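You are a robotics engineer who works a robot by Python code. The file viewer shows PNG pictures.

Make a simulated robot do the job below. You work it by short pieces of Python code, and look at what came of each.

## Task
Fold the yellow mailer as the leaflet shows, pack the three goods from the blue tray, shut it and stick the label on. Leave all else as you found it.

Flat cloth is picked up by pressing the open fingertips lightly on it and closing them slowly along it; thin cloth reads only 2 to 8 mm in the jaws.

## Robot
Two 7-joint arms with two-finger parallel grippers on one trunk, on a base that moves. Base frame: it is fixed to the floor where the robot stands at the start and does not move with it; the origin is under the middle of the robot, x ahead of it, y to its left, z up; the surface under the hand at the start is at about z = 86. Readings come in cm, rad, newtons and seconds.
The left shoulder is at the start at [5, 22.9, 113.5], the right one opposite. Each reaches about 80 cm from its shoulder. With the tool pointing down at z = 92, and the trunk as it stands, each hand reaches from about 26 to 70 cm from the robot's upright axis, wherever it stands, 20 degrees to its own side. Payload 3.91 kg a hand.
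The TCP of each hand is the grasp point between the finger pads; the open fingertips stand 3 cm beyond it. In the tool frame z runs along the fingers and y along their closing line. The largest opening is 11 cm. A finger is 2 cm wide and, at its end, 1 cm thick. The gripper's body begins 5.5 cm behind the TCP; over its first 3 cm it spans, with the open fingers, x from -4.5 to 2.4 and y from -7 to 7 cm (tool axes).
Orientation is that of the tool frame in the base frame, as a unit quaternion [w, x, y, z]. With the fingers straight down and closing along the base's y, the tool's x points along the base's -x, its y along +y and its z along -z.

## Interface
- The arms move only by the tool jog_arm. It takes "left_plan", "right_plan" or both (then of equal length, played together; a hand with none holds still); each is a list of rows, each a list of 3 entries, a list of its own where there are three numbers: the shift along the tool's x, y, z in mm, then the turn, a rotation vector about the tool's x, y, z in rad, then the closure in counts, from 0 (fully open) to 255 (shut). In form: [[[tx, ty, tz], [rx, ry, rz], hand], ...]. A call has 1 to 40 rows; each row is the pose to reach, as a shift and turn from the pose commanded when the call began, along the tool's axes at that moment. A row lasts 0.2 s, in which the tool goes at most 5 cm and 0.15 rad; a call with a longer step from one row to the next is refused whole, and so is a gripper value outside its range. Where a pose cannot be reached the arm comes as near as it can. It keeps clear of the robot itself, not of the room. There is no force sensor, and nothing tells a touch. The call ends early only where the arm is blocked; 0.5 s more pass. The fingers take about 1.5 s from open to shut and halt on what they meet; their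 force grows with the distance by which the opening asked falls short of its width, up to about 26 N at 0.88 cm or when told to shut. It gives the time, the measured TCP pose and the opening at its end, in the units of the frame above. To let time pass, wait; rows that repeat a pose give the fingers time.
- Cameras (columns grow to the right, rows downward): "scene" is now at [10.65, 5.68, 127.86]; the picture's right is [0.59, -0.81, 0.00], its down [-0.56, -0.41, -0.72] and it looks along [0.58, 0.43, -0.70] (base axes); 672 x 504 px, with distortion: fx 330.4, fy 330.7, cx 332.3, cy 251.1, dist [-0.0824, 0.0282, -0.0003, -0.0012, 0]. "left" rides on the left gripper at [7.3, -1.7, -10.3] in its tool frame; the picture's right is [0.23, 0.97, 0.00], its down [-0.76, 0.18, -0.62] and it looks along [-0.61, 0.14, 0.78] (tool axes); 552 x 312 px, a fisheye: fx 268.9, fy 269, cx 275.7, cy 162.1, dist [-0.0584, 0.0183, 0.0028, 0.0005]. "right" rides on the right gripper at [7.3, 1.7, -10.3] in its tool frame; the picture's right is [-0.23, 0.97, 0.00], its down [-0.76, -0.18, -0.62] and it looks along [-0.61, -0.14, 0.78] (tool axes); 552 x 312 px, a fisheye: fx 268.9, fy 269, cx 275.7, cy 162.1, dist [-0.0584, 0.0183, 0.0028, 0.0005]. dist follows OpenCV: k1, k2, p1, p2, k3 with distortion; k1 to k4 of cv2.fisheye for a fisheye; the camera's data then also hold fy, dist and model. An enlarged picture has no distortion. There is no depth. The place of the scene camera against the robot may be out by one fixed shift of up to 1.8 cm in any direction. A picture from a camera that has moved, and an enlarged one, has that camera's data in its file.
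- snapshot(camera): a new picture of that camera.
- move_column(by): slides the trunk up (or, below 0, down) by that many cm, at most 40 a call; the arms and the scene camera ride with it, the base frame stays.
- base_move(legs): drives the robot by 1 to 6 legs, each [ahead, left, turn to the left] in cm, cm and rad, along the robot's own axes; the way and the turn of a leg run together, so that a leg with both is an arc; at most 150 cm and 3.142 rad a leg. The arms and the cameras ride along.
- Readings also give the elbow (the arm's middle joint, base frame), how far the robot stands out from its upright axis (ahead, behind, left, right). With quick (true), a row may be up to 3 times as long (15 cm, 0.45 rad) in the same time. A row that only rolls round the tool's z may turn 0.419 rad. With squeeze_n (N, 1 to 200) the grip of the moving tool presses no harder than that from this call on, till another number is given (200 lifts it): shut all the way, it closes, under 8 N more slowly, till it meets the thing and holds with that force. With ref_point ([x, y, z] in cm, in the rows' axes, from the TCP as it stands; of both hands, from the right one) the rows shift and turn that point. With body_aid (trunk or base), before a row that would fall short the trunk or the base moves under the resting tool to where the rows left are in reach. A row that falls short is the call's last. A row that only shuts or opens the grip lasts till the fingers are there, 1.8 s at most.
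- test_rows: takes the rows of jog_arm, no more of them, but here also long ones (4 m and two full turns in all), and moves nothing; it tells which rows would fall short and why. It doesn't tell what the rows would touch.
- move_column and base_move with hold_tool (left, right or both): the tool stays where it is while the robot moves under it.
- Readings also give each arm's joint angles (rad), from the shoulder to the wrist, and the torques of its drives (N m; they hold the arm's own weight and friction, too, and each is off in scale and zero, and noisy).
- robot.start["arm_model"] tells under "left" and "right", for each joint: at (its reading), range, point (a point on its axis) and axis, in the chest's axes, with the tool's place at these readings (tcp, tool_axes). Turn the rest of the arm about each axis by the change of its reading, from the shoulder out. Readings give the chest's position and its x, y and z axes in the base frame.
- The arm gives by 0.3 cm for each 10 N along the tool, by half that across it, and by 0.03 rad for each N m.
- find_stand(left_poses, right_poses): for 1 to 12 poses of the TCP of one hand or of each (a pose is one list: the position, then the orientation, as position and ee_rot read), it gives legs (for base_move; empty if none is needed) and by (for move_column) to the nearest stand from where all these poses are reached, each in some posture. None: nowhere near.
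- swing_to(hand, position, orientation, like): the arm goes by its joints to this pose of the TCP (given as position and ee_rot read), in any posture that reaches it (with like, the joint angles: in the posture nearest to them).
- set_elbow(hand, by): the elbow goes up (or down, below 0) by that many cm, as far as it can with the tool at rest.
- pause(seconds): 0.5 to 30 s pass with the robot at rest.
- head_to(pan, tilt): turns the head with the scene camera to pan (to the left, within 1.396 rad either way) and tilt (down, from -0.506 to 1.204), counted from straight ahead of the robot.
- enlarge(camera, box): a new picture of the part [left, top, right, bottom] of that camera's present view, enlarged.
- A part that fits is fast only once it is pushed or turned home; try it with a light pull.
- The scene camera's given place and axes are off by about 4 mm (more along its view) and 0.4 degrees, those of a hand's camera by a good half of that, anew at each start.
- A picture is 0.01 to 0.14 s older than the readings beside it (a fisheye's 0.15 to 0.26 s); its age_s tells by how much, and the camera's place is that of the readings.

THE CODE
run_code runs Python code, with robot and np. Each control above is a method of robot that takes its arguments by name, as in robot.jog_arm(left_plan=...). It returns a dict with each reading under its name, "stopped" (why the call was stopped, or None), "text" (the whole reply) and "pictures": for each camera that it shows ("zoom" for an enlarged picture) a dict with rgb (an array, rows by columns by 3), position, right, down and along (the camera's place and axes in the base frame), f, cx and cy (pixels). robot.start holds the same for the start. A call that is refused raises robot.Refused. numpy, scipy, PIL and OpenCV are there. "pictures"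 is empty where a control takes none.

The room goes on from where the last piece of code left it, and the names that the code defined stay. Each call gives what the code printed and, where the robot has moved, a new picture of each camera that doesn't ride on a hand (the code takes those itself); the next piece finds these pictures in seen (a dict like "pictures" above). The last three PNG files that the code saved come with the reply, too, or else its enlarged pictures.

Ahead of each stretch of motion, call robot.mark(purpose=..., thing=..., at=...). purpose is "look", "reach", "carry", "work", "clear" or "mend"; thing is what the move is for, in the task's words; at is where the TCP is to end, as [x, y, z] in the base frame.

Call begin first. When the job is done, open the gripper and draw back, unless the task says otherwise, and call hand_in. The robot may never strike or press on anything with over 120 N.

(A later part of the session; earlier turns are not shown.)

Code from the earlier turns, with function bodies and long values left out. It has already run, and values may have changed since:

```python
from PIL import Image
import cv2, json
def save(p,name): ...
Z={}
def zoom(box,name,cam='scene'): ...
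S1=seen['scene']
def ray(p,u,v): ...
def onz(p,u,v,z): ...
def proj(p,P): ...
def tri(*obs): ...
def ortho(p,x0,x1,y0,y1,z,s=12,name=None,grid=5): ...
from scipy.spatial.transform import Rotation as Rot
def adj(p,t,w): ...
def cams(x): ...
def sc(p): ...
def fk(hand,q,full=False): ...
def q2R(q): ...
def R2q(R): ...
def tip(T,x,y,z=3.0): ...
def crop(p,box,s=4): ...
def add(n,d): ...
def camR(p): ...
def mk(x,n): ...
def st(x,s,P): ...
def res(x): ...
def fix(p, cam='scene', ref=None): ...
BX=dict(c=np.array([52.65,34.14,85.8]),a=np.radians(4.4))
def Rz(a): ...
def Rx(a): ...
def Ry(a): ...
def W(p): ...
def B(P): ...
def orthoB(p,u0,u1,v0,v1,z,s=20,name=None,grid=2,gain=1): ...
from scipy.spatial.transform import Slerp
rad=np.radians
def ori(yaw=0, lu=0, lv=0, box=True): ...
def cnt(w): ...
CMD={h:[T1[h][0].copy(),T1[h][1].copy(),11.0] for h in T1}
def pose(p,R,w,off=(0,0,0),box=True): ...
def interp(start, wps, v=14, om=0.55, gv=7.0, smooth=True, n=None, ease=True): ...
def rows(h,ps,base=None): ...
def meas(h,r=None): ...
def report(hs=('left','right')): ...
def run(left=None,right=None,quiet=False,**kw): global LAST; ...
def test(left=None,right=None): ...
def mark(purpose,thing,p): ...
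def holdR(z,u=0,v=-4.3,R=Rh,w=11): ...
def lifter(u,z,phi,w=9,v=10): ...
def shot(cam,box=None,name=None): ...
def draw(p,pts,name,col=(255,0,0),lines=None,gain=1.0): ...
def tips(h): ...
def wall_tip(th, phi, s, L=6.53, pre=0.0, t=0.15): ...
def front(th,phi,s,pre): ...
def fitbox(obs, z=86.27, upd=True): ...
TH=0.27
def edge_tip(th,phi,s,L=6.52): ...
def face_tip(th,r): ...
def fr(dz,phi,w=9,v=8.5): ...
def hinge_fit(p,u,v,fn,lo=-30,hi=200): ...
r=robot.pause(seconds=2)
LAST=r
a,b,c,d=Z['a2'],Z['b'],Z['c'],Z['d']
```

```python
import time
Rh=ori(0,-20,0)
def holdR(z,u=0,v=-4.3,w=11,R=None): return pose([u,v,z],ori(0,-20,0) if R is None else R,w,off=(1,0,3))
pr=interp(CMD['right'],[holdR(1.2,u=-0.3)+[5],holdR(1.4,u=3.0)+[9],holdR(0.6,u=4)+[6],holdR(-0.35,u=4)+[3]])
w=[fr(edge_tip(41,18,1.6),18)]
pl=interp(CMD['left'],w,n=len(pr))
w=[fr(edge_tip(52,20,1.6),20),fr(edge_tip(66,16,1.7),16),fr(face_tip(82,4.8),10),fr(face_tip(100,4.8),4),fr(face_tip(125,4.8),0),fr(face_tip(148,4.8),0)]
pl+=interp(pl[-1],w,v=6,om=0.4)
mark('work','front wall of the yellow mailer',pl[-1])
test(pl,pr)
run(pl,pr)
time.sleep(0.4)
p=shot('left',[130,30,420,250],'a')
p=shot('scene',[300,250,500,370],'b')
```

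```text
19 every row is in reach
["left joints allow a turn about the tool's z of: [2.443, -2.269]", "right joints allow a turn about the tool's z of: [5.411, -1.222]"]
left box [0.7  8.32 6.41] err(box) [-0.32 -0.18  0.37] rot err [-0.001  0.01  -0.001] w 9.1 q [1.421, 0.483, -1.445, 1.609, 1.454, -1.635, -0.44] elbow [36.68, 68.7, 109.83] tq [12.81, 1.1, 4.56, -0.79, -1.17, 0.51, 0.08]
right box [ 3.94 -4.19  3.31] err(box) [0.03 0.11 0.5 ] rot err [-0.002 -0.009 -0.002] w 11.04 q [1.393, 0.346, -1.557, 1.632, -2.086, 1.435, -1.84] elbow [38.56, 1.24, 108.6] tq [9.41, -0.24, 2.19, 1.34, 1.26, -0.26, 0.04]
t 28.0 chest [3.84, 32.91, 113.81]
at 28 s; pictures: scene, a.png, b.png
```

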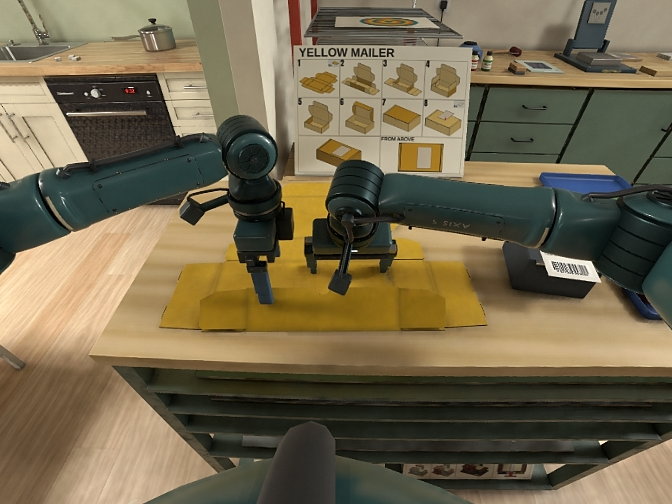

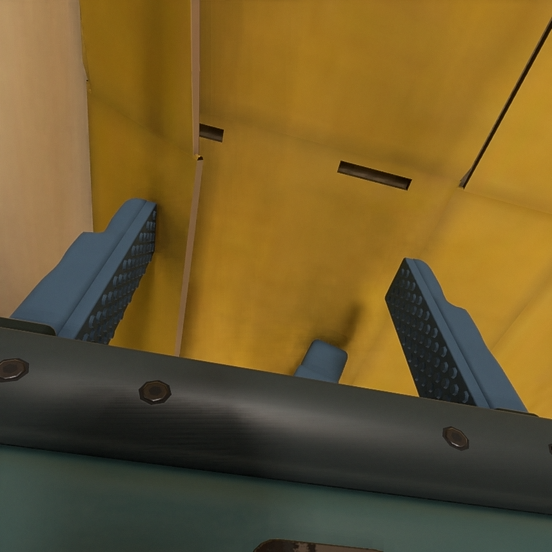

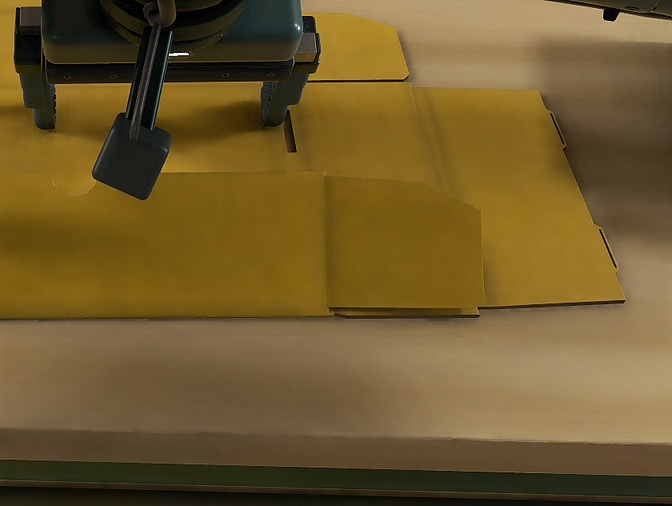

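```python
a,b=Z['a'],Z['b']
fitbox([(a,374,176,'F'),(a,463,186,'M'),(b,624,300,'C'),(b,539,90,'S')])
fw=lambda v,o=0:(lambda t:[-7.4-6.52*np.cos(t)-o*np.sin(t),v,TH+6.52*np.sin(t)-o*np.cos(t)])
print(hinge_fit(a,203,160,fw(11.59)),hinge_fit(b,323,172,fw(-11.59,TH)))
print(B(tips('left')))
w=[fr(face_tip(125,4.8),0),fr(face_tip(100,4.8),0),fr((3.0,4.6),0,w=7)]
pl=interp(CMD['left'],w,v=7)
mark('work','front wall of the yellow mailer',pl[-1])
run(pl)
time.sleep(0.5)
p=shot('left',[130,30,420,250],'a')
p=shot('scene',[300,250,500,370],'b')
```

```text
box [51.12  34.071] 0.4428104759943414 res [[0.0, -0.09], [-0.04, -0.05], [-0.0, 0.13], [0.04, 0.01]]
(np.float64(138.25), 4.4) (np.float64(151.25), 3.2)
[[ 5.041  9.323  3.363]
 [-4.178  9.199  3.455]
 [ 5.067  7.403  3.366]
 [-4.152  7.279  3.457]]
["left joints allow a turn about the tool's z of: [2.618, -2.967]"]
left box [-6.99  8.45  7.48] err(box) [-0.09 -0.05 -0.12] rot err [-0.001 -0.004  0.004] w 6.97 q [1.433, 0.581, -1.449, 1.944, 1.478, -1.655, -0.213] elbow [35.78, 71.37, 109.93] tq [13.16, -0.09, 5.62, 0.53, 0.08, -0.08, -0.01]
t 30.6 chest [3.94, 32.81, 113.58]
at 31 s; pictures: scene, a.png, b.png
```

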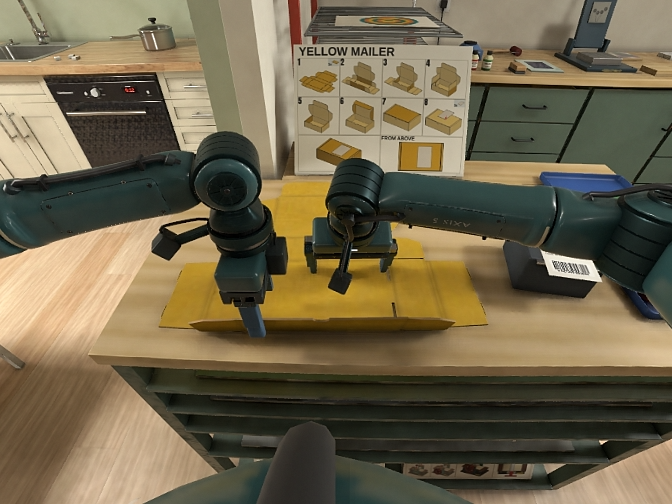

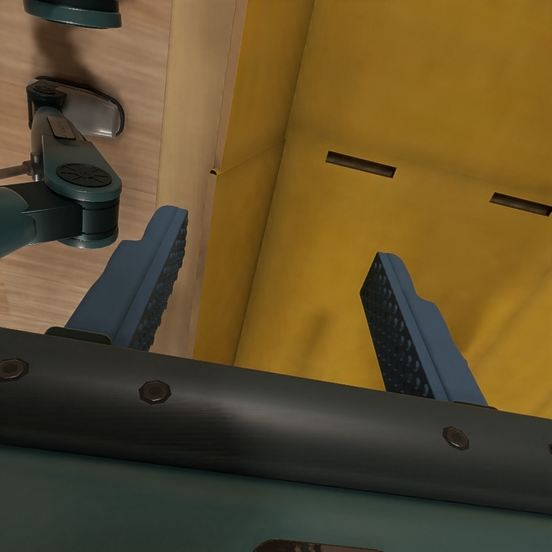

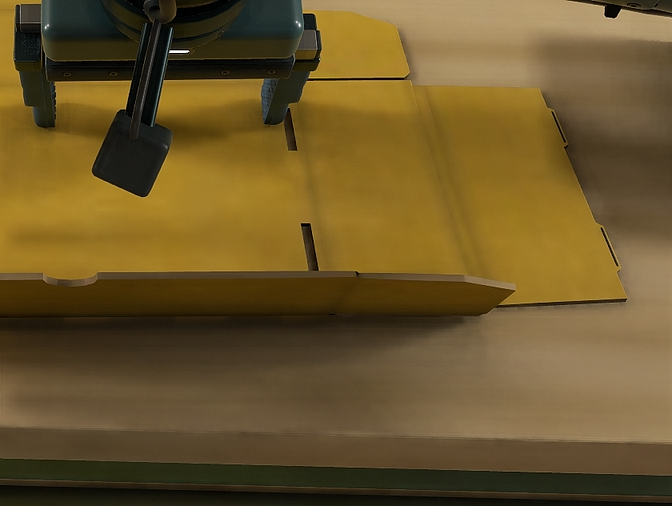

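```python
a,b=Z['a'],Z['b']
fitbox([(a,361,164,'E'),(a,521,204,'F'),(b,626,299,'C'),(b,541,88,'S'),(b,290,130,'Q')])
print(hinge_fit(a,218,172,fw(11.59)),hinge_fit(b,356,271,fw(-11.59)))
c=shot('scene',[150,270,300,370],'c')
d=shot('right',[0,0,552,312],'d')
```

```text
box [51.102 34.132] 0.4759301173877211 res [[0.04, 0.05], [-0.06, 0.05], [-0.01, 0.06], [0.08, -0.1], [-0.05, -0.06]]
(np.float64(72.5), 3.6) (np.float64(70.0), 1.7)
at 31 s; pictures: c.png, d.png
```

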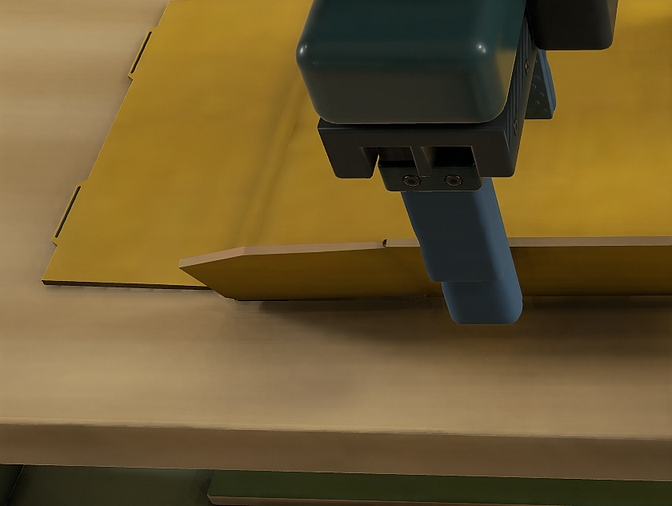

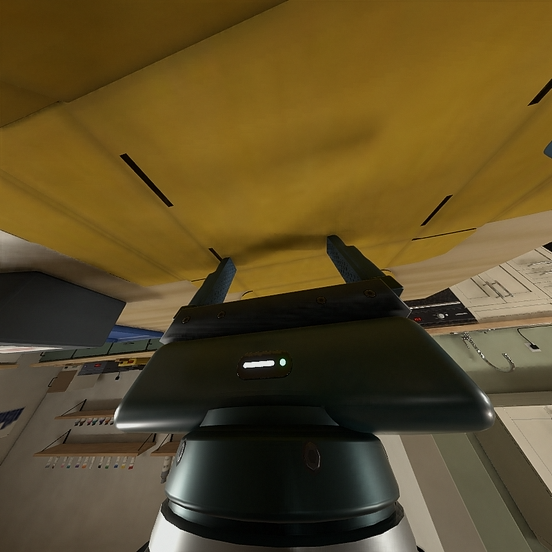

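```python
CMD['left'][0]=CMD['left'][0]+np.array([0,0,-0.12])
w=[fr(face_tip(85,4.8),0,w=7),fr(face_tip(105,4.8),0,w=7),fr(face_tip(130,4.8),0,w=7),fr(face_tip(157,4.8),0,w=7)]
pl=interp(CMD['left'],w,v=6)
mark('work','front wall of the yellow mailer',pl[-1])
run(pl)
def tipang(P,h=(-7.4,TH)):
    d=P[0]-h[0]; z=P[2]-h[1]; r=np.hypot(d,z); return 180-np.degrees(np.arctan2(z,d))+np.degrees(np.arcsin(TH/r)),r
print(B(tips('left')),tipang(B(tips('left'))[1]))
```

```text
["left joints allow a turn about the tool's z of: [2.443, -2.269]"]
left box [0.14 8.41 6.14] err(box) [-0.27 -0.09  0.75] rot err [ 0.     0.02  -0.003] w 7.14 q [1.419, 0.487, -1.45, 1.618, 1.459, -1.635, -0.449] elbow [36.98, 68.7, 109.82] tq [11.05, -0.23, 3.04, -1.56, -1.86, 1.63, 0.05]
t 32.7 chest [3.77, 32.88, 113.54]
[[ 3.711  9.358  3.069]
 [-3.548  9.377  3.213]
 [ 3.706  7.438  3.069]
 [-3.553  7.457  3.212]] (np.float64(145.81746169733137), np.float64(4.847336812410101))
at 33 s; pictures: scene
```

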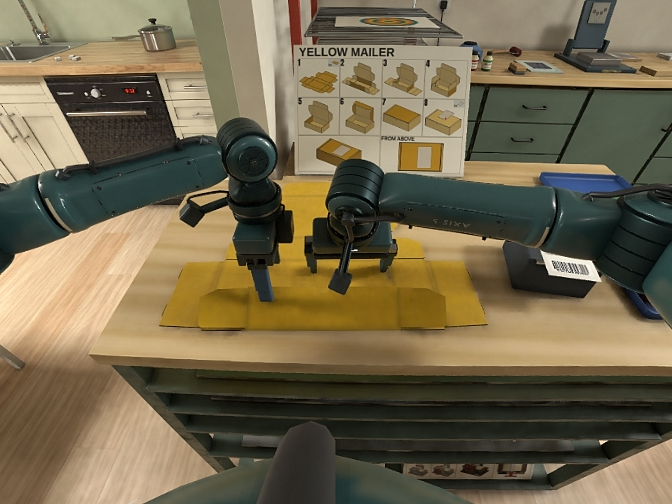

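```python
time.sleep(0.4)
a=shot('left',[130,30,420,250],'a')
b=shot('scene',[300,250,500,370],'b')
c=shot('scene',[150,260,300,360],'c')
```

```text
at 34 s; pictures: a.png, b.png, c.png
```

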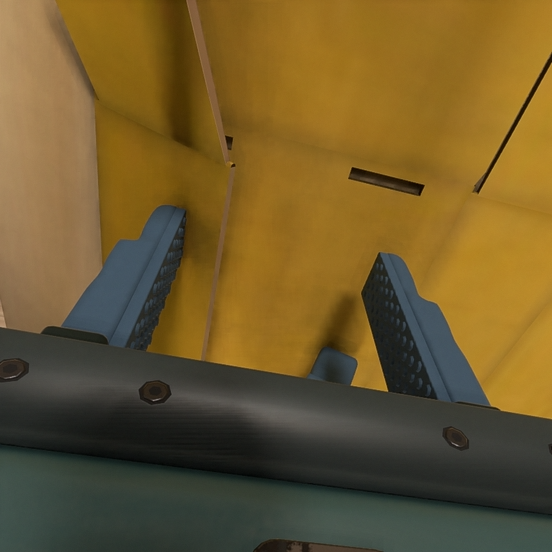

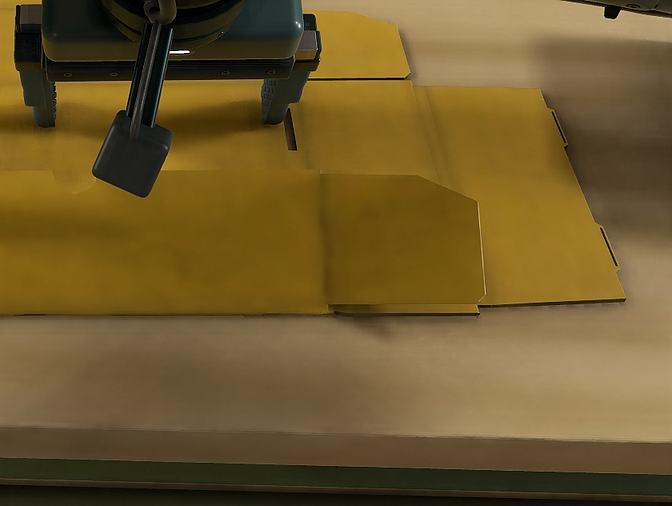

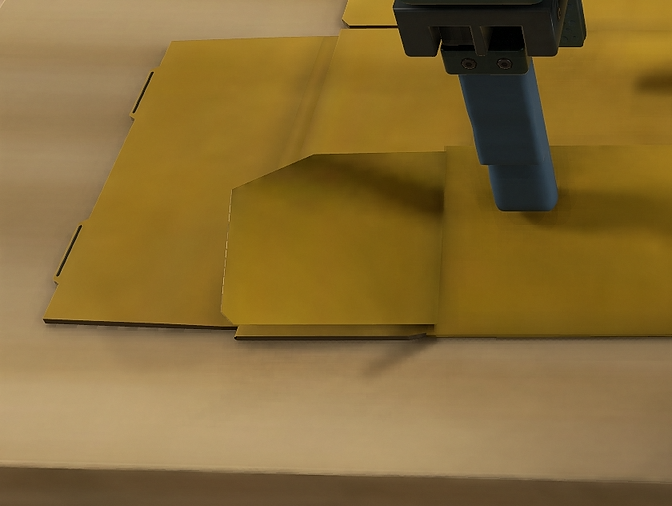

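```python
lab=fix(Z['lab'],ref=camR(S1)); m=shot('scene',[490,215,620,315],'d')
bl=onz(lab,178,450,86); br=onz(lab,530,425,86); print(bl,br)
for h in (5,5.5,6,6.5,7): print(h,onz(lab,133,290,86+h),onz(lab,525,265,86+h),onz(lab,175,90,86+h),onz(lab,505,70,86+h))
# hand model
def handboxes(h,w):
    s=-1 if h=='left' else 1; bx={}
    for k,sg in(('f+',1),('f-',-1)):
        for n,(z0,z1,t,x) in dict(tip=(1,3,1.0,1.0),mid=(-4.3,1,1.35,1.0),base=(-5.5,-4.3,1.55,1.3)).items():
            y=sorted([sg*w/2,sg*(w/2+t)]); bx[k+n]=(-x,x,y[0],y[1],z0,z1)
    bx['rail']=(-2.3,2.3,-6.1,6.1,-7,-5.5); bx['body']=(-2.4,2.4,-6.3,6.3,-10.6,-7); bx['conn']=(-4.5,-2.4,-2,2,-10.6,-6.3)
    bx['cam']=(6.3,10.2,s*1.9-1.8,s*1.9+1.8,-13.4,-9.3); bx['brk']=(3.5,7,s*1.3-1,s*1.3+1,-14,-11.5)
    return bx
def sdf_hand(h,T,Pw):
    # distances of world points to each part of the hand
    p=(Pw-T[0])@T[1]; out={}
    for n,b in handboxes(h,T[2]).items():
        lo=np.array(b[0::2]);hi=np.array(b[1::2]); q=np.maximum(lo-p,p-hi)
        out[n]=np.linalg.norm(np.maximum(q,0),axis=1)+np.minimum(q.max(1),0)
    q=np.stack([np.hypot(p[:,0],p[:,1])-4.2,np.maximum(-15-p[:,2],p[:,2]+10.6)],1); out['flange']=np.linalg.norm(np.maximum(q,0),axis=1)+np.minimum(q.max(1),0)
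    out['wrist']=np.linalg.norm(p-[0,0,-19],axis=1)-6.0
    return out
def handpts(h,T,step=1.0):
    P=[]
    for n,b in handboxes(h,T[2]).items():
        g=[np.linspace(b[2*i],b[2*i+1],max(2,int((b[2*i+1]-b[2*i])/step)+1)) for i in range(3)]
        P.append(np.stack(np.meshgrid(*g),-1).reshape(-1,3))
    a=np.linspace(0,2*np.pi,16,endpoint=False)
    for z in(-11,-13,-15): P.append(np.stack([4.2*np.cos(a),4.2*np.sin(a),a*0+z],1))
    for e in np.linspace(-1.4,1.4,7): P.append(np.stack([6*np.cos(e)*np.cos(a),6*np.cos(e)*np.sin(a),a*0-19+6*np.sin(e)],1))
    return np.vstack(P)@T[1].T+T[0]
def drawhand(im,p,h,T,col=(255,0,0)):
    for n,b in handboxes(h,T[2]).items():
        c=np.array([[b[i],b[2+j],b[4+k]] for i in(0,1) for j in(0,1) for k in(0,1)]); uv=proj(p,c@T[1].T+T[0])
        for i in range(8):
            for d in(1,2,4):
                if not i&d: cv2.line(im,tuple(uv[i].round().astype(int).tolist()),tuple(uv[i+d].round().astype(int).tolist()),col,1)
    c=T[0]+T[1]@[0,0,-19]; uv=proj(p,[c,c+6*np.array(p['right'])]); cv2.circle(im,tuple(uv[0].round().astype(int).tolist()),int(np.linalg.norm(uv[1]-uv[0])),col,1)
p=shot('scene',[170,100,410,320]); im=p['rgb'].copy()
for h in('left','right'): drawhand(im,p,h,[*meas(h),LAST[h+'_width']])
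Image.fromarray(im).save('e.png')
```

```text
[51.861  1.978 86.   ] [49.451 -9.684 86.   ]
5 [54.642  2.186 91.   ] [ 52.012 -10.445  91.   ] [65.539 -0.014 91.   ] [ 63.087 -12.239  91.   ]
5.5 [54.061  2.109 91.5  ] [ 51.467 -10.352  91.5  ] [64.811 -0.061 91.5  ] [ 62.393 -12.122  91.5  ]
6 [53.48   2.032 92.   ] [ 50.921 -10.259  92.   ] [64.084 -0.108 92.   ] [ 61.699 -12.005  92.   ]
6.5 [52.9    1.955 92.5  ] [ 50.376 -10.166  92.5  ] [63.357 -0.155 92.5  ] [ 61.005 -11.887  92.5  ]
7 [52.319  1.879 93.   ] [ 49.831 -10.073  93.   ] [62.63  -0.202 93.   ] [ 60.311 -11.77   93.   ]
at 34 s; pictures: d.png, e.png
```

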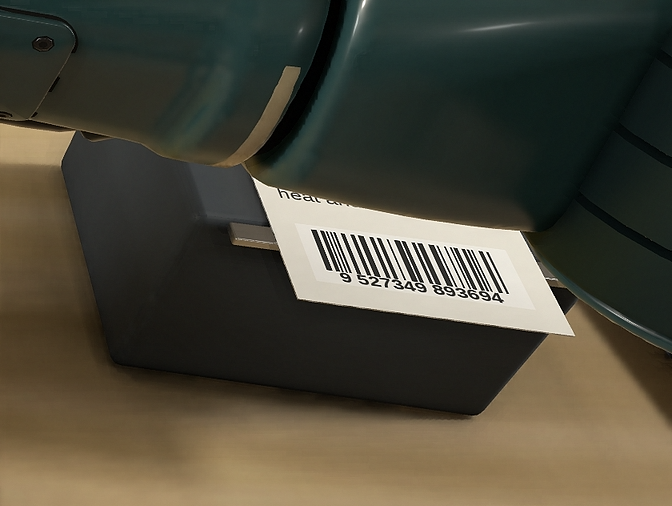

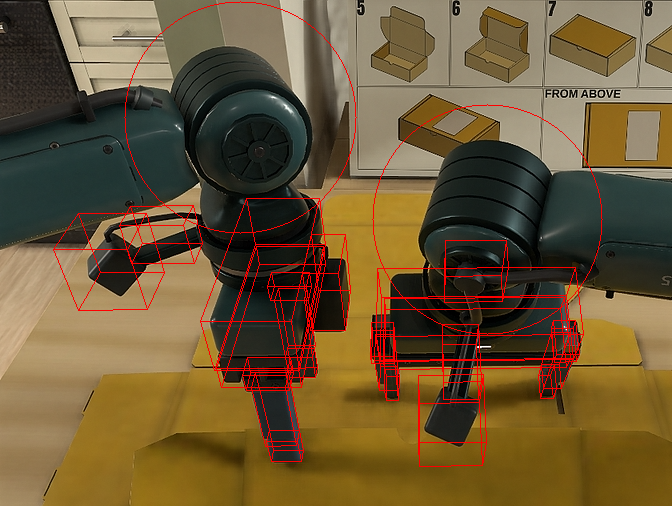

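```python
def handboxes(h,w):
    s=-1 if h=='left' else 1; bx={}
    for k,sg in(('f+',1),('f-',-1)):
        for n,(z0,z1,t,x) in dict(tip=(1,3,1.0,1.0),mid=(-4.3,1,1.35,1.0),base=(-5.5,-4.3,1.5,1.15)).items():
            y=sorted([sg*w/2,sg*(w/2+t)]); bx[k+n]=(-x,x,y[0],y[1],z0,z1)
    bx['rail']=(-1.9,1.9,-5.3,5.3,-7,-5.5); bx['body']=(-2.0,2.0,-5.3,5.3,-11,-7); bx['conn']=(-4.3,-2,-1.8,1.8,-11,-6.8)
    bx['cam']=(6.4,9.4,s*1.85-1.4,s*1.85+1.4,-12.7,-9.5); bx['brk']=(3,7,s*1.3-0.9,s*1.3+0.9,-14,-11.5)
    return bx
RW=4.8;RF=3.5
def sdf_hand(h,T,Pw):
    p=(Pw-T[0])@T[1]; out={}
    for n,b in handboxes(h,T[2]).items():
        lo=np.array(b[0::2]);hi=np.array(b[1::2]); q=np.maximum(lo-p,p-hi)
        out[n]=np.linalg.norm(np.maximum(q,0),axis=1)+np.minimum(q.max(1),0)
    q=np.stack([np.hypot(p[:,0],p[:,1])-RF,np.maximum(-16-p[:,2],p[:,2]+11)],1); out['flange']=np.linalg.norm(np.maximum(q,0),axis=1)+np.minimum(q.max(1),0)
    out['wrist']=np.linalg.norm(p-[0,0,-19],axis=1)-RW
    return out
def handpts(h,T,step=1.0):
    P=[]
    for n,b in handboxes(h,T[2]).items():
        g=[np.linspace(b[2*i],b[2*i+1],max(2,int((b[2*i+1]-b[2*i])/step)+1)) for i in range(3)]
        P.append(np.stack(np.meshgrid(*g),-1).reshape(-1,3))
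    a=np.linspace(0,2*np.pi,16,endpoint=False)
    for z in(-11,-13,-15): P.append(np.stack([RF*np.cos(a),RF*np.sin(a),a*0+z],1))
    for e in np.linspace(-1.4,1.4,7): P.append(np.stack([RW*np.cos(e)*np.cos(a),RW*np.cos(e)*np.sin(a),a*0-19+RW*np.sin(e)],1))
    return np.vstack(P)@T[1].T+T[0]
def drawhand(im,p,h,T,col=(255,0,0)):
    for n,b in handboxes(h,T[2]).items():
        c=np.array([[b[i],b[2+j],b[4+k]] for i in(0,1) for j in(0,1) for k in(0,1)]); uv=proj(p,c@T[1].T+T[0])
        for i in range(8):
            for d in(1,2,4):
                if not i&d: cv2.line(im,tuple(uv[i].round().astype(int).tolist()),tuple(uv[i+d].round().astype(int).tolist()),col,1)
    c=T[0]+T[1]@[0,0,-19]; uv=proj(p,[c,c+RW*np.array(p['right'])]); cv2.circle(im,tuple(uv[0].round().astype(int).tolist()),int(np.linalg.norm(uv[1]-uv[0])),col,1)
# blank: name: parent, hinge point (u,v), outward direction, outline in flat (u,v)
PN={'base':(None,None,None,[(-7.4,-11.85),(7.45,-11.85),(7.45,11.85),(-7.4,11.85)]),
'front':('base',(-7.4,0),(-1,0),[(-7.4,-11.55),(-13.92,-11.55),(-13.92,11.55),(-7.4,11.55)]),
'back':('base',(7.45,0),(1,0),[(7.45,-11.55),(14,-11.55),(14,11.55),(7.45,11.55)]),
'lid':('back',(14,0),(1,0),[(14,-10.75),(28.5,-10.75),(28.5,10.75),(14,10.75)]),
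'flap':('lid',(28.5,0),(1,0),[(28.5,-10.35),(33,-10.25),(34,-9.7),(34.5,-8.7),(34.5,8.7),(34,9.7),(33,10.25),(28.5,10.35)])}
for n,s in(('L',1),('R',-1)):
    PN['fe'+n]=('front',(0,11.5*s),(0,s),[(-7.75,11.5*s),(-7.75,18.2*s),(-8.1,18.55*s),(-12.15,18.55*s),(-13.42,16.05*s),(-13.72,11.5*s)])
    PN['be'+n]=('back',(0,11.5*s),(0,s),[(7.85,11.5*s),(7.85,18.2*s),(8.2,18.55*s),(12.25,18.55*s),(13.5,16.05*s),(13.8,11.5*s)])
    PN['w'+n]=('lid',(0,10.7*s),(0,s),[(14.3,10.7*s),(14.7,12*s),(15.3,13*s),(16.2,14*s),(17.5,15*s),(20.6,16.4*s),(26,16.4*s),(28,10.7*s)])
    PN['o'+n]=('base',(0,11.85*s),(0,s),[(-7.55,11.85*s),(-7.55,18.4*s),(7.6,18.4*s),(7.6,11.85*s)])
    PN['s'+n]=('o'+n,(0,18.4*s),(0,s),[(-7.15,18.4*s),(-7.15,19.05*s),(7.2,19.05*s),(7.2,18.4*s)])
    PN['i'+n]=('s'+n,(0,19.05*s),(0,s),[(-7.15,19.05*s),(-6.85,25.4*s),(-5.3,25.4*s),(-5.1,25.75*s),(-2.7,25.75*s),(-2.5,25.4*s),(2.5,25.4*s),(2.7,25.75*s),(5.1,25.75*s),(5.3,25.4*s),(6.9,25.4*s),(7.2,19.05*s)])
HZ=0.135
def frames(A,root=None):
    T={'base':root or (np.eye(3),np.zeros(3))}
    for n,(pa,h,d,_) in PN.items():
        if pa is None: continue
        R=Rot.from_rotvec(np.cross([d[0],d[1],0],[0,0,1])*rad(A.get(n,0))).as_matrix(); c=np.array([h[0],h[1],HZ])
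        Rp,tp=T[pa]; T[n]=(Rp@R,Rp@(c-R@c)+tp)
    return T
def bp(A,n,u,v,o=0,root=None):  # box-frame place of a point of a panel; o: off the mid plane to the inner side
    R,t=frames(A,root)[n]; return R@np.array([u,v,HZ+o])+t
SP={}
for n,(_,_,_,poly) in PN.items():
    poly=np.array(poly,float); pts=[]
    for a,b in zip(poly,np.roll(poly,-1,0)):
        k=max(2,int(np.linalg.norm(b-a)/0.35)); pts+=list(a+(b-a)*np.linspace(0,1,k,endpoint=False)[:,None])
    for u in np.arange(poly[:,0].min(),poly[:,0].max(),0.5):
        for v in np.arange(poly[:,1].min(),poly[:,1].max(),0.5):
            if cv2.pointPolygonTest(poly.astype(np.float32),(float(u),float(v)),False)>0: pts.append([u,v])
    SP[n]=np.hstack([np.array(pts),np.full((len(pts),1),HZ)])
DISP=dict(c=np.array([55.8,-4.9,89.65]),R=Rz(rad(-11.7)),h=np.array([5.4,6.2,3.65]))
def clear(h,T,A,root=None,lim=0.8,other=None):
    F=frames(A,root); out=[]
    for n in PN:
        d=sdf_hand(h,T,W(SP[n]@F[n][0].T+F[n][1]))
        m={k:v.min()-HZ for k,v in d.items()}
        grp={}
        for k,v in m.items():
            g=k[:2] if k[0:2] in('f+','f-') else k; grp[g]=min(grp.get(g,9),v)
        out+=['%s/%s %.1f'%(n,k,v) for k,v in grp.items() if v<lim]
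    P=handpts(h,T)
    on=(P[:,0]>37.4+0.025*P[:,1])&(P[:,1]<67.5)
    if on.any() and P[on,2].min()-86<lim: out.append('table %.2f'%(P[on,2].min()-86))
    q=np.abs((P-DISP['c'])@DISP['R'])-DISP['h']; d=(np.linalg.norm(np.maximum(q,0),axis=1)+np.minimum(q.max(1),0)).min()
    if d<2.5: out.append('disp %.1f'%d)
    if other is not None:
        d=min(v.min() for v in sdf_hand('left' if h=='right' else 'right',other,P).values())
        if d<4: out.append('hands %.1f'%d)
    return out
def drawbox(im,p,A,root=None,col=(0,255,255),only=None):
    F=frames(A,root)
    for n,(_,_,_,poly) in PN.items():
        if only and n not in only: continue
        P=np.array([[u,v,HZ] for u,v in poly])@F[n][0].T+F[n][1]
        if ((W(P)-p['position'])@p['along']).min()<1: continue
        cv2.polylines(im,[(proj(p,W(P))*8).round().astype(np.int32)],True,col,1,cv2.LINE_AA,3)
im=p['rgb'].copy()
for h in('left','right'): drawhand(im,p,h,[*meas(h),LAST[h+'_width']])
Image.fromarray(im).save('e.png')
for nm in 'ab':
    im=Z[nm]['rgb'].copy(); drawbox(im,Z[nm],dict(front=145)); Image.fromarray(im).save(nm+'.png')
```

```text
at 34 s; pictures: e.png, a.png, b.png
```

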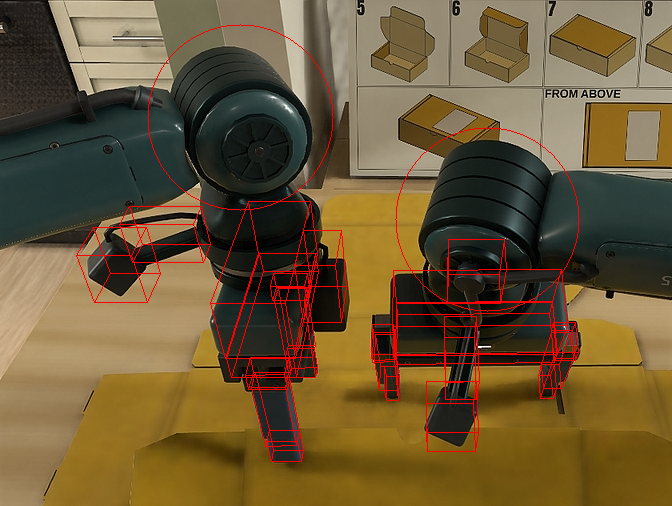

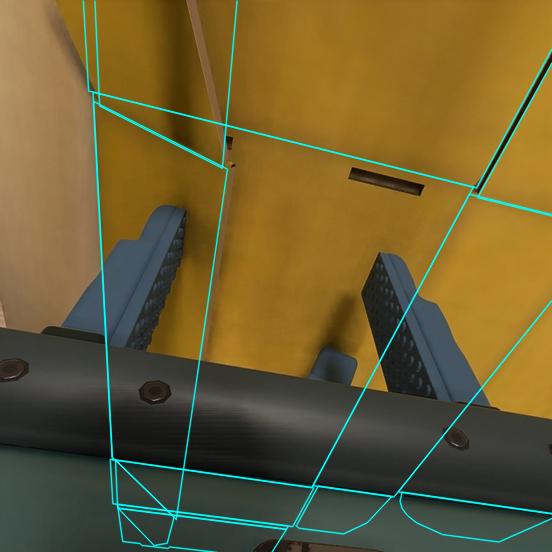

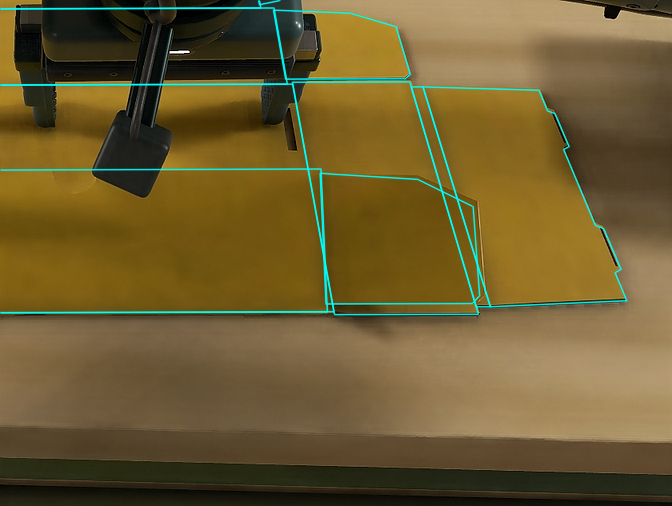

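```python
def stick(e,psi,sig,side=-1):
    # closed fingers coming from the right (side=-1) or left (+1), e: pointing down, psi: pointing ahead, sig: camera from up (0) to the robot (90)
    e,psi,sig=rad([e,psi,sig]); z=np.array([np.cos(e)*np.sin(psi),-side*np.cos(e)*np.cos(psi),-np.sin(e)])
    up=np.array([0,0,1.])-z[2]*z; up/=np.linalg.norm(up); rb=np.cross(z,up); rb*=-np.sign(rb[0])
    x=np.cos(sig)*up+np.sin(sig)*rb
    return Rz(BX['a'])@np.array([x,np.cross(z,x),z]).T
def pitchroot(a):
    R=Ry(-rad(a)); c=np.array([-7.4,0,0]); return (R,c-R@c)
def gripfront(th,w,v=-8.5,r=4.7):
    t=rad(th); return pose([-7.4-r*np.cos(t),v,HZ+r*np.sin(t)],ori(-90,th-90,0),w)
def Bpose(u,z,e,psi,sig,v=-9.0): return pose([u,v,z],stick(e,psi,sig),0,off=(0,0,3))
def touch(T,A,names,n,root=None,h='right'):
    F=frames(A,root); P=W(np.vstack([SP[k]@F[k][0].T+F[k][1] for k in names])); T=[T[0].copy(),T[1],T[2]]; n=Rz(BX['a'])@np.array(n)
    T[0]-=3*n
    for i in range(25):
        d=min(v.min() for k,v in sdf_hand(h,T,P).items() if k[0:2] in('f+','f-'))-HZ; T[0]+=n*d
    return T
def wristd(h,T):
    sh=np.array(LAST['chest position'])+[5,22.9 if h=='left' else -22.9,0]; return np.linalg.norm(T[0]-19*T[1][:,2]-sh)
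for pit in (20,25,30):
  A=dict(front=75,back=-6,lid=-4)
  for v in(-19,-15,-12,-9):
    T=Bpose(15.5,4.5,22,12,25,v=v); print(pit,v,round(wristd('right',T),1),clear('right',T,A,pitchroot(pit)))
for th,be,r,e,psi,sig in [(30,5,9.5,22,12,25),(45,8,9,18,8,45),(60,12,8.5,15,0,60),(75,12,8.2,15,-6,75),(90,12,8,20,-8,90),(110,10,7.5,28,-3,95),(125,8,7.3,35,0,100),(140,0,7.3,38,0,100)]:
    A=dict(front=80,back=th,lid=be); c=bp(A,'lid',7.45+r,-9); n=frames(A)['lid'][0][:,2]
    T=touch(Bpose(c[0],c[2],e,psi,sig),A,['lid','back'],n); print(th,B(T[0]+3*T[1][:,2]).round(1),round(wristd('right',T),1),clear('right',T,A))
```

```text
20 -19 57.8 ['disp 0.2']
20 -15 56.9 ['disp 0.9']
20 -12 56.4 ['beR/f- 0.4', 'beR/rail 0.7', 'wR/f+ 0.1', 'wR/f- 0.7', 'disp 1.1']
20 -9 56.0 ['back/f- 0.6', 'lid/f+ 0.4', 'lid/f- 0.7', 'beR/f- 0.1', 'beR/rail -0.9', 'beR/body -0.5', 'wR/f+ -0.7', 'wR/f- -0.2']
25 -19 57.8 ['disp 0.2']
25 -15 56.9 ['disp 0.9']
25 -12 56.4 ['beR/rail 0.1', 'disp 1.1']
25 -9 56.0 ['beR/f- 0.4', 'beR/rail -0.7', 'beR/body -1.1', 'wR/f+ 0.6', 'wR/rail 0.1']
30 -19 57.8 ['disp 0.2']
30 -15 56.9 ['disp 0.9']
30 -12 56.4 ['disp 1.1']
30 -9 56.0 ['beR/rail 0.7', 'beR/body -0.1']
30 [16.9 -9.   3.2] 57.7 ['lid/f+ 0.3', 'lid/f- 0.0', 'beR/rail 0.2', 'wR/f+ -0.7', 'wR/f- -0.8', 'wR/rail 0.4', 'disp 2.2']
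45 [15.1 -9.   5.6] 57.1 ['lid/f+ 0.2', 'lid/f- -0.0', 'beR/rail -0.1', 'wR/f+ -0.7', 'wR/f- -0.8', 'wR/rail -0.2', 'disp 2.1']
60 [12.7 -9.   7.2] 57.5 ['lid/f+ 0.2', 'lid/f- 0.0', 'beR/rail 0.4', 'wR/f+ -0.2', 'wR/f- -0.3', 'wR/rail -0.4', 'wR/body 0.7', 'disp 2.5']
75 [10.5 -9.   8. ] 57.3 ['back/f- 0.8', 'lid/f+ 0.2', 'lid/f- -0.0', 'beR/rail 0.7', 'wR/f+ 0.3', 'wR/f- 0.1', 'wR/rail 0.5']
90 [ 8.3 -9.   8.3] 55.2 ['back/f- 0.6', 'lid/f+ 0.1', 'lid/f- 0.0', 'wR/f+ 0.4', 'wR/f- 0.2']
110 [ 5.8 -9.   7.7] 50.5 ['back/f- 0.4', 'lid/f+ 0.2', 'lid/f- 0.0', 'wR/f+ 0.7', 'wR/f- 0.2']
125 [ 4.1 -9.   6.9] 47.4 ['back/f- 0.4', 'lid/f+ 0.4', 'lid/f- 0.0', 'wR/f- 0.3']
140 [ 2.6 -9.   5.7] 46.0 ['back/f- 0.5', 'lid/f+ 0.4', 'lid/f- 0.0', 'wR/f- 0.4']
at 34 s; pictures: none, as the robot has not moved
```

```python
def gripfront(th,w,v=-8.5,r=6.2):
    t=rad(th); return pose([-7.4-r*np.cos(t),v,HZ+r*np.sin(t)],ori(-90,th-90,0),w)
A=dict(front=75,back=-6,lid=-4)
for v in(-19,-15,-12,-9):
    T=Bpose(15.0,6.0,24,12,30,v=v); print(v,round(wristd('right',T),1),clear('right',T,A,pitchroot(33)))
for pit in (0,10,20): print(pit,clear('right',Bpose(15.0,6.0,24,12,30,v=-20.5),A if pit else {},pitchroot(pit)))
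for pit,bk in ((24,-3),(18,0),(12,14),(6,30),(0,46)): print(pit,clear('right',Bpose(15.0,6.0,24,12,30),dict(front=75,back=bk,lid=bk/6),pitchroot(pit)))
pl=interp(CMD['left'],[fr(face_tip(130,4.8),0,w=7),fr(face_tip(100,4.8),0,w=7),gripfront(77,6,v=8)],v=8)
n0=len(pl)
Bw=Bpose(15.0,6.0,24,12,30,v=-20.5)
mid=pose([8,-13,9],Slerp([0,1],Rot.from_matrix([CMD['right'][1],Bw[1]]))(0.4).as_matrix(),5,off=(0,0,3))
pr=[CMD['right']]*(n0-1)+interp(CMD['right'],[holdR(3,u=4.3,v=-4.6)+[8],mid,Bw],v=16,om=0.62)
pl+=[pl[-1]]*5+interp(pl[-1],[gripfront(77,5)],v=9)
print(len(pl),len(pr)); test(pl,pr)
for i in range(n0,len(pr),2): print(i,clear('right',pr[i],dict(front=77),other=pl[min(i,len(pl)-1)]),clear('left',pl[min(i,len(pl)-1)],dict(front=77)))
```

```text
-19 56.8 ['disp 1.1']
-15 55.9 []
-12 55.4 []
-9 55.0 ['beR/rail 0.2', 'beR/body -0.6', 'wR/rail -0.0', 'wR/body 0.5']
0 ['disp 0.4']
10 ['disp 0.4']
20 ['disp 0.4']
24 ['beR/f- 0.3', 'beR/rail -0.9', 'beR/body -0.3', 'wR/f+ -0.5', 'wR/f- 0.1', 'wR/rail 0.4']
18 ['back/f- 0.1', 'lid/f+ -0.4', 'lid/f- -0.4', 'beR/f- 0.3', 'beR/rail -0.2', 'beR/body 0.5', 'wR/f+ -0.8', 'wR/f- -0.8']
12 ['back/f- 0.3', 'lid/f+ -0.4', 'lid/f- -0.4', 'beR/f- 0.5', 'wR/f+ -0.6', 'wR/f- -0.6']
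6 ['lid/f+ -0.4', 'lid/f- -0.5', 'wR/f+ -0.7', 'wR/f- -0.7', 'wR/rail 0.5']
0 ['lid/f+ -0.1', 'lid/f- -0.4', 'wR/f+ -0.7', 'wR/f- -0.8', 'wR/rail -0.3']
24 27
27 every row is in reach
8 [] []
10 [] []
12 [] []
14 [] []
16 [] []
18 [] []
20 [] []
22 [] []
24 [] []
26 ['disp 0.4'] []
at 34 s; pictures: scene
```

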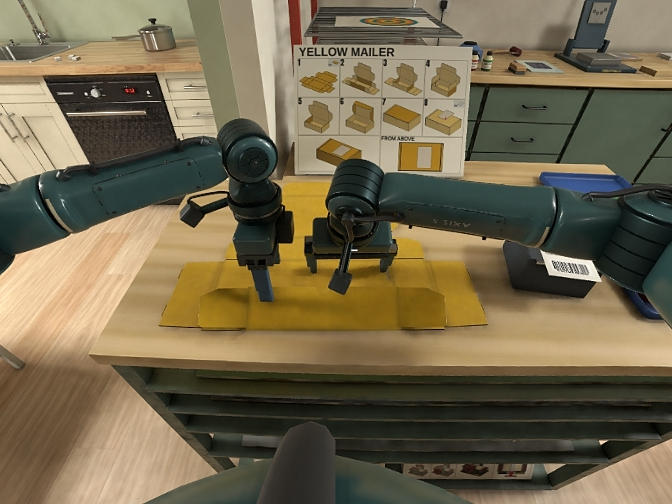

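```python
Bw=Bpose(15.6,6.3,24,12,30,v=-17)
for pit in (0,6,10,14,18,22,28,36): print(pit,clear('right',Bw,dict(front=75,back=-min(pit,6),lid=-2),pitchroot(pit)))
pl=interp(CMD['left'],[fr(face_tip(130,4.8),0,w=7),fr(face_tip(100,4.8),0,w=7),gripfront(77,6,v=8)],v=8)
n0=len(pl)
mid=pose([8.5,-12,9],Slerp([0,1],Rot.from_matrix([CMD['right'][1],Bw[1]]))(0.4).as_matrix(),5,off=(0,0,3))
pr=[CMD['right']]*(n0-1)+interp(CMD['right'],[holdR(3,u=4.3,v=-4.6)+[8],mid,Bw],v=16,om=0.62)
pl+=[pl[-1]]*6+interp(pl[-1],[gripfront(77,5)],v=9)
mark('reach','back wall and lid of the yellow mailer',pr[-1])
run(pl,pr)
time.sleep(0.5)
a=shot('left',[130,30,420,250],'a')
b=shot('right',None,'b')
```

```text
0 []
6 []
10 []
14 []
18 []
22 []
28 []
36 []
["left joints allow a turn about the tool's z of: [3.142, -3.142]", "right joints allow a turn about the tool's z of: [5.236, -1.047]"]
left box [-8.74 -8.58  6.16] err(box) [ 0.05 -0.08 -0.02] rot err [ 0.003 -0.001 -0.001] w 5.05 q [1.429, 0.049, -1.525, 1.745, 1.211, -1.662, 0.106] elbow [39.63, 55.35, 109.03] tq [12.97, -0.18, 5.91, 1.03, -0.13, -0.08, 0.01]
right box [ 15.01 -19.59   7.51] err(box) [-0.02  0.09 -0.01] rot err [ 0.001  0.    -0.003] w 0.01 q [1.063, 0.59, -0.89, 0.908, -1.009, 1.237, -1.916] elbow [32.97, -5.87, 101.58] tq [18.98, 1.91, 4.18, 4.07, 1.28, -0.5, 0.11]
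t 40.2 chest [3.91, 32.91, 113.37]
at 40 s; pictures: scene, a.png, b.png
```

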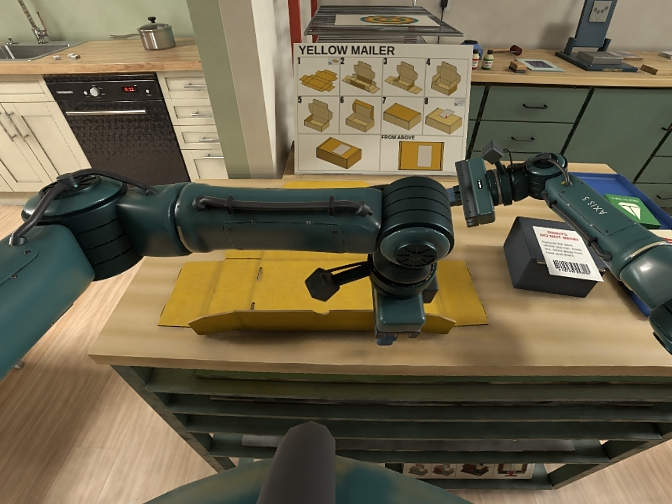

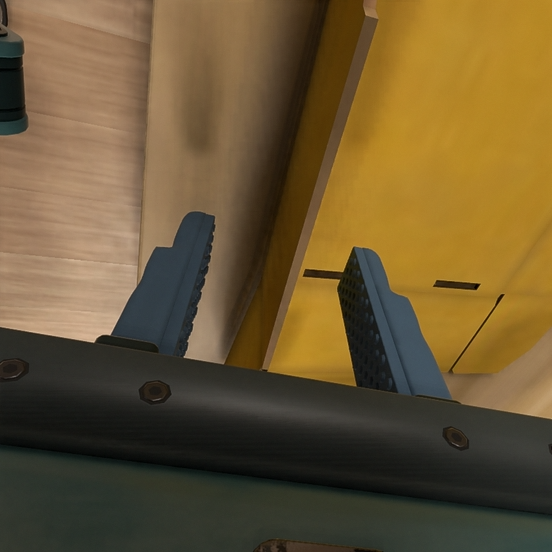

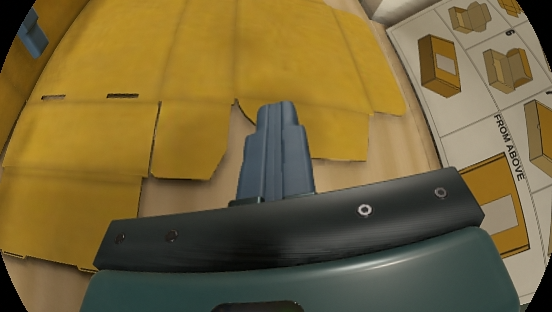

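```python
def fitang(p,u,v,n,uv,key,A,o=0,lo=-30,hi=200):
    ths=np.arange(lo,hi,0.5); P=[bp({**A,key:t},n,*uv,o) for t in ths]; e=np.linalg.norm(proj(p,W(P))-[u,v],axis=1); i=e.argmin(); return float(ths[i]),round(float(e[i]),1)
a=Z['a']
fitbox([(a,457,285,'Q'),(a,503,294,'R'),(Z['b'],122,96,'Q'),(Z['b'],160,101,'R')],upd=False)
print(fitang(a,377,18,'front',(-13.92,-1.1),'front',{},HZ),fitang(a,269,370,'front',(-13.92,-11.55),'front',{},HZ))
c=shot('scene',[150,260,350,370],'c'); im=c['rgb'].copy(); drawbox(im,c,dict(front=85)); Image.fromarray(im).save('d.png')
im=Z['b']['rgb'].copy(); drawbox(im,Z['b'],dict(front=85)); Image.fromarray(im).save('e.png')
```

```text
box [50.976 34.014] 1.0303353424687143 res [[0.06, 0.05], [-0.08, 0.12], [0.07, -0.07], [-0.05, -0.1]]
(79.0, 2.3) (79.5, 1.5)
at 40 s; pictures: c.png, d.png, e.png
```

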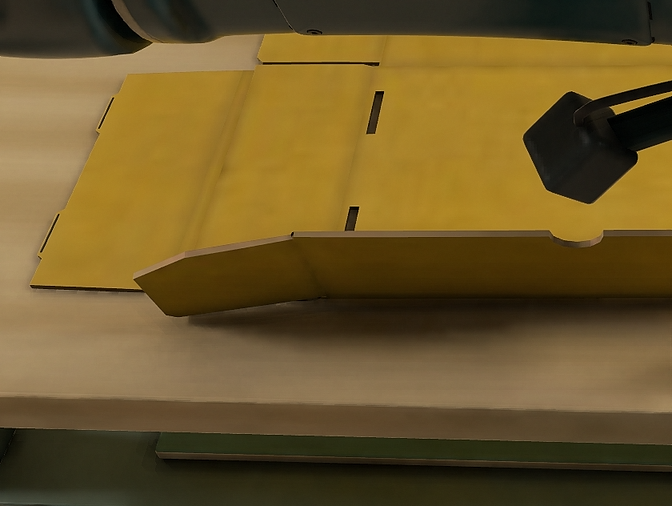

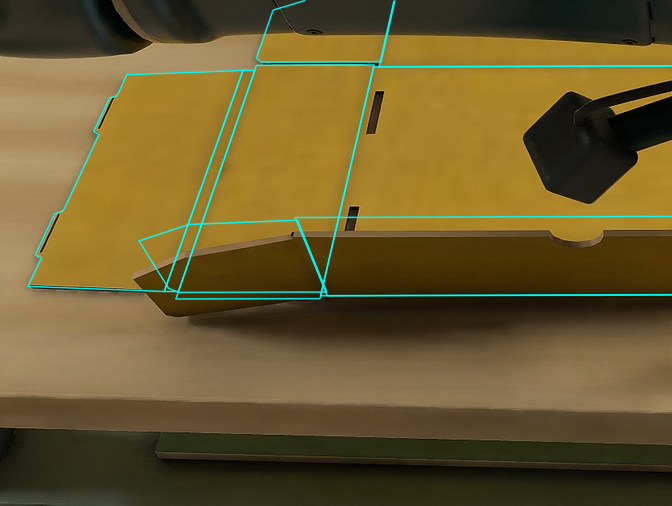

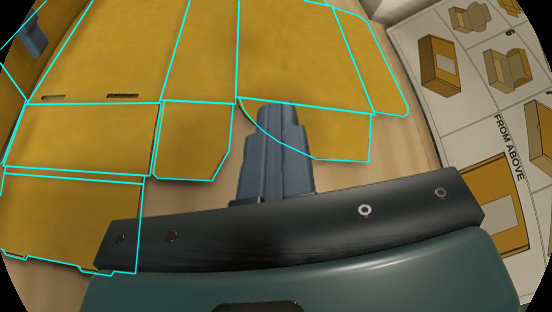

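```python
g=[gripfront(79,5)[:2]+[2.5],gripfront(79,0),gripfront(79,0),gripfront(79,0)]
up=interp(g[-1],[gripfront(t,0) for t in(68,57,46,35)],om=0.5)
test(g+up)
mark('work','back wall and lid of the yellow mailer',up[-1])
run(g+up,squeeze_n=200)
time.sleep(0.5)
b=shot('right',None,'b')
a=shot('left',None,'a')
```

```text
13 every row is in reach
["left joints allow a turn about the tool's z of: [4.014, -2.618]"]
left box [-12.57  -8.51   3.9 ] err(box) [-0.09 -0.01  0.21] rot err [-0.001 -0.003 -0.004] w 0.26 q [1.463, -0.152, -1.955, 2.018, 0.552, -1.902, 0.639] elbow [39.04, 49.35, 109.09] tq [10.04, -0.29, 5.12, 1.27, -0.45, -0.35, 0.0]
t 43.7 chest [3.91, 32.9, 113.41]
at 44 s; pictures: scene, b.png, a.png
```

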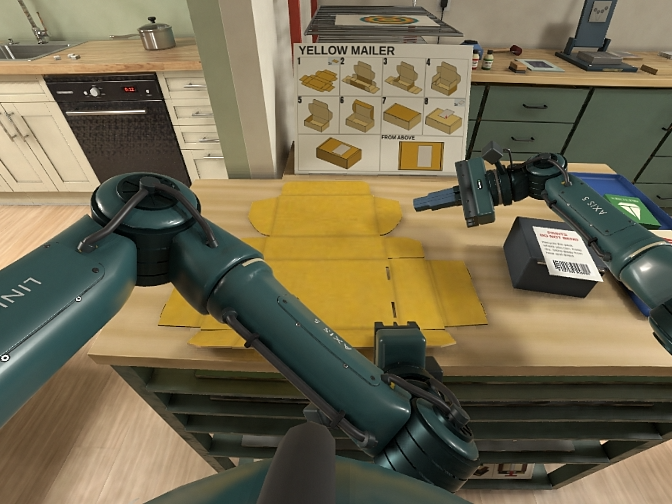

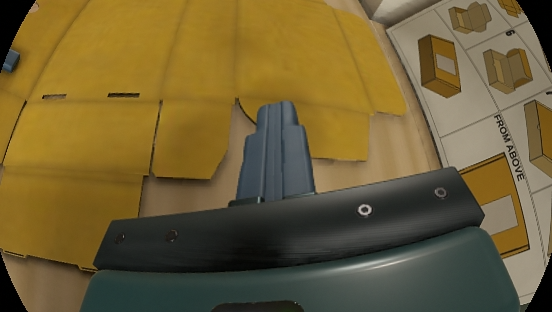

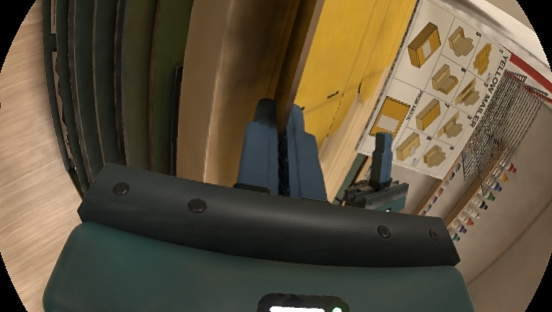

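```python
def rollroot(a,v0=18.5,pit=0):
    R=Rx(-rad(a)); c=np.array([0,v0,0]); R2,t2=pitchroot(pit); return (R@R2,R@t2+c-R@c)
def moved(T,root):
    Rb=Rz(BX['a']); return [W(root[0]@B(T[0])+root[1]),Rb@root[0]@Rb.T@T[1],T[2]]
def st(a): return dict(front=75,back=a*0.35,oL=a*0.7,beL=a,wL=a,oR=-6,iR=-2,beR=-2,wR=-2)
for sig in (30,8):
  print('sig',sig)
  for a in (5,10,14,18,22,26): print(a,clear('right',Bpose(15.6,6.3,24,12,sig,v=-17),st(a),rollroot(a,pit=-a*0.35)))
for a in (26,22,18):
  for v in(-13,-10,-8.5): print(a,v,clear('right',Bpose(15.6,5.6,24,12,8,v=v),st(a),rollroot(a,pit=-a*0.35)))
up=interp(CMD['left'],[moved(gripfront(t,0),rollroot(a)) for t,a in((46,4),(58,11),(68,19),(75,26))],v=12,om=0.5)
test(up); print(B(up[-1][0]))
```

```text
sig 30
5 []
10 []
14 []
18 []
22 []
26 []
sig 8
5 []
10 []
14 []
18 []
22 []
26 []
26 -13 []
26 -10 []
26 -8.5 []
22 -13 []
22 -10 ['iR/body 0.8']
22 -8.5 ['beR/rail 0.5', 'beR/body 0.3', 'oR/body 0.7', 'iR/body 0.7']
18 -13 []
18 -10 ['lid/f+ 0.7', 'lid/f- 0.8', 'beR/f- -0.2', 'beR/rail -0.9', 'beR/body 0.3', 'wR/f+ 0.2', 'wR/f- 0.5']
18 -8.5 ['back/f- 0.1', 'lid/f+ 0.1', 'lid/f- 0.2', 'beR/f+ 0.6', 'beR/f- -0.7', 'beR/rail -0.8', 'beR/body -0.9', 'wR/f+ -0.3', 'wR/f- -0.1', 'oR/body 0.8', 'iR/body 0.8']
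10 every row is in reach
[-9.005 -3.083 17.34 ]
at 44 s; pictures: scene
```

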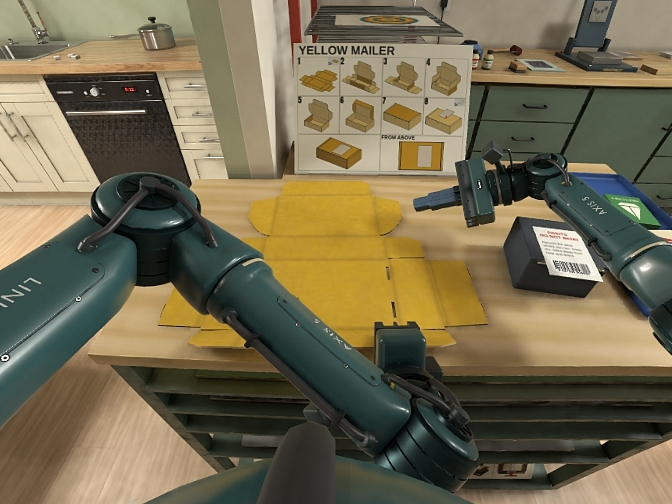

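```python
pr=interp(CMD['right'],[Bpose(15.9,6.0,24,11,12,v=-17)],n=len(up))
mark('work','back wall and lid of the yellow mailer',up[-1])
run(up,pr)
time.sleep(0.5)
b=shot('right',None,'b')
a=shot('scene',[150,120,510,390],'a')
```

```text
["left joints allow a turn about the tool's z of: [3.142, -3.142]", "right joints allow a turn about the tool's z of: [4.887, -1.396]"]
left box [-9.13 -3.05 17.36] err(box) [-0.12  0.04  0.02] rot err [ 0.002 -0.    -0.001] w 0.26 q [1.454, 0.452, -1.244, 2.117, 1.321, -1.438, 0.12] elbow [37.41, 67.84, 110.95] tq [11.85, 0.22, 5.81, 0.28, -0.06, 0.62, 0.14]
right box [ 15.51 -19.64   7.24] err(box) [0.13 0.05 0.02] rot err [-0.001 -0.003  0.003] w 0.01 q [1.087, 0.562, -0.923, 0.833, -0.979, 1.265, -1.662] elbow [33.86, -5.17, 102.23] tq [18.07, 2.13, 4.09, 4.5, 1.29, -0.52, 0.18]
t 46.2 chest [3.82, 32.79, 113.93]
at 46 s; pictures: scene, b.png, a.png
```

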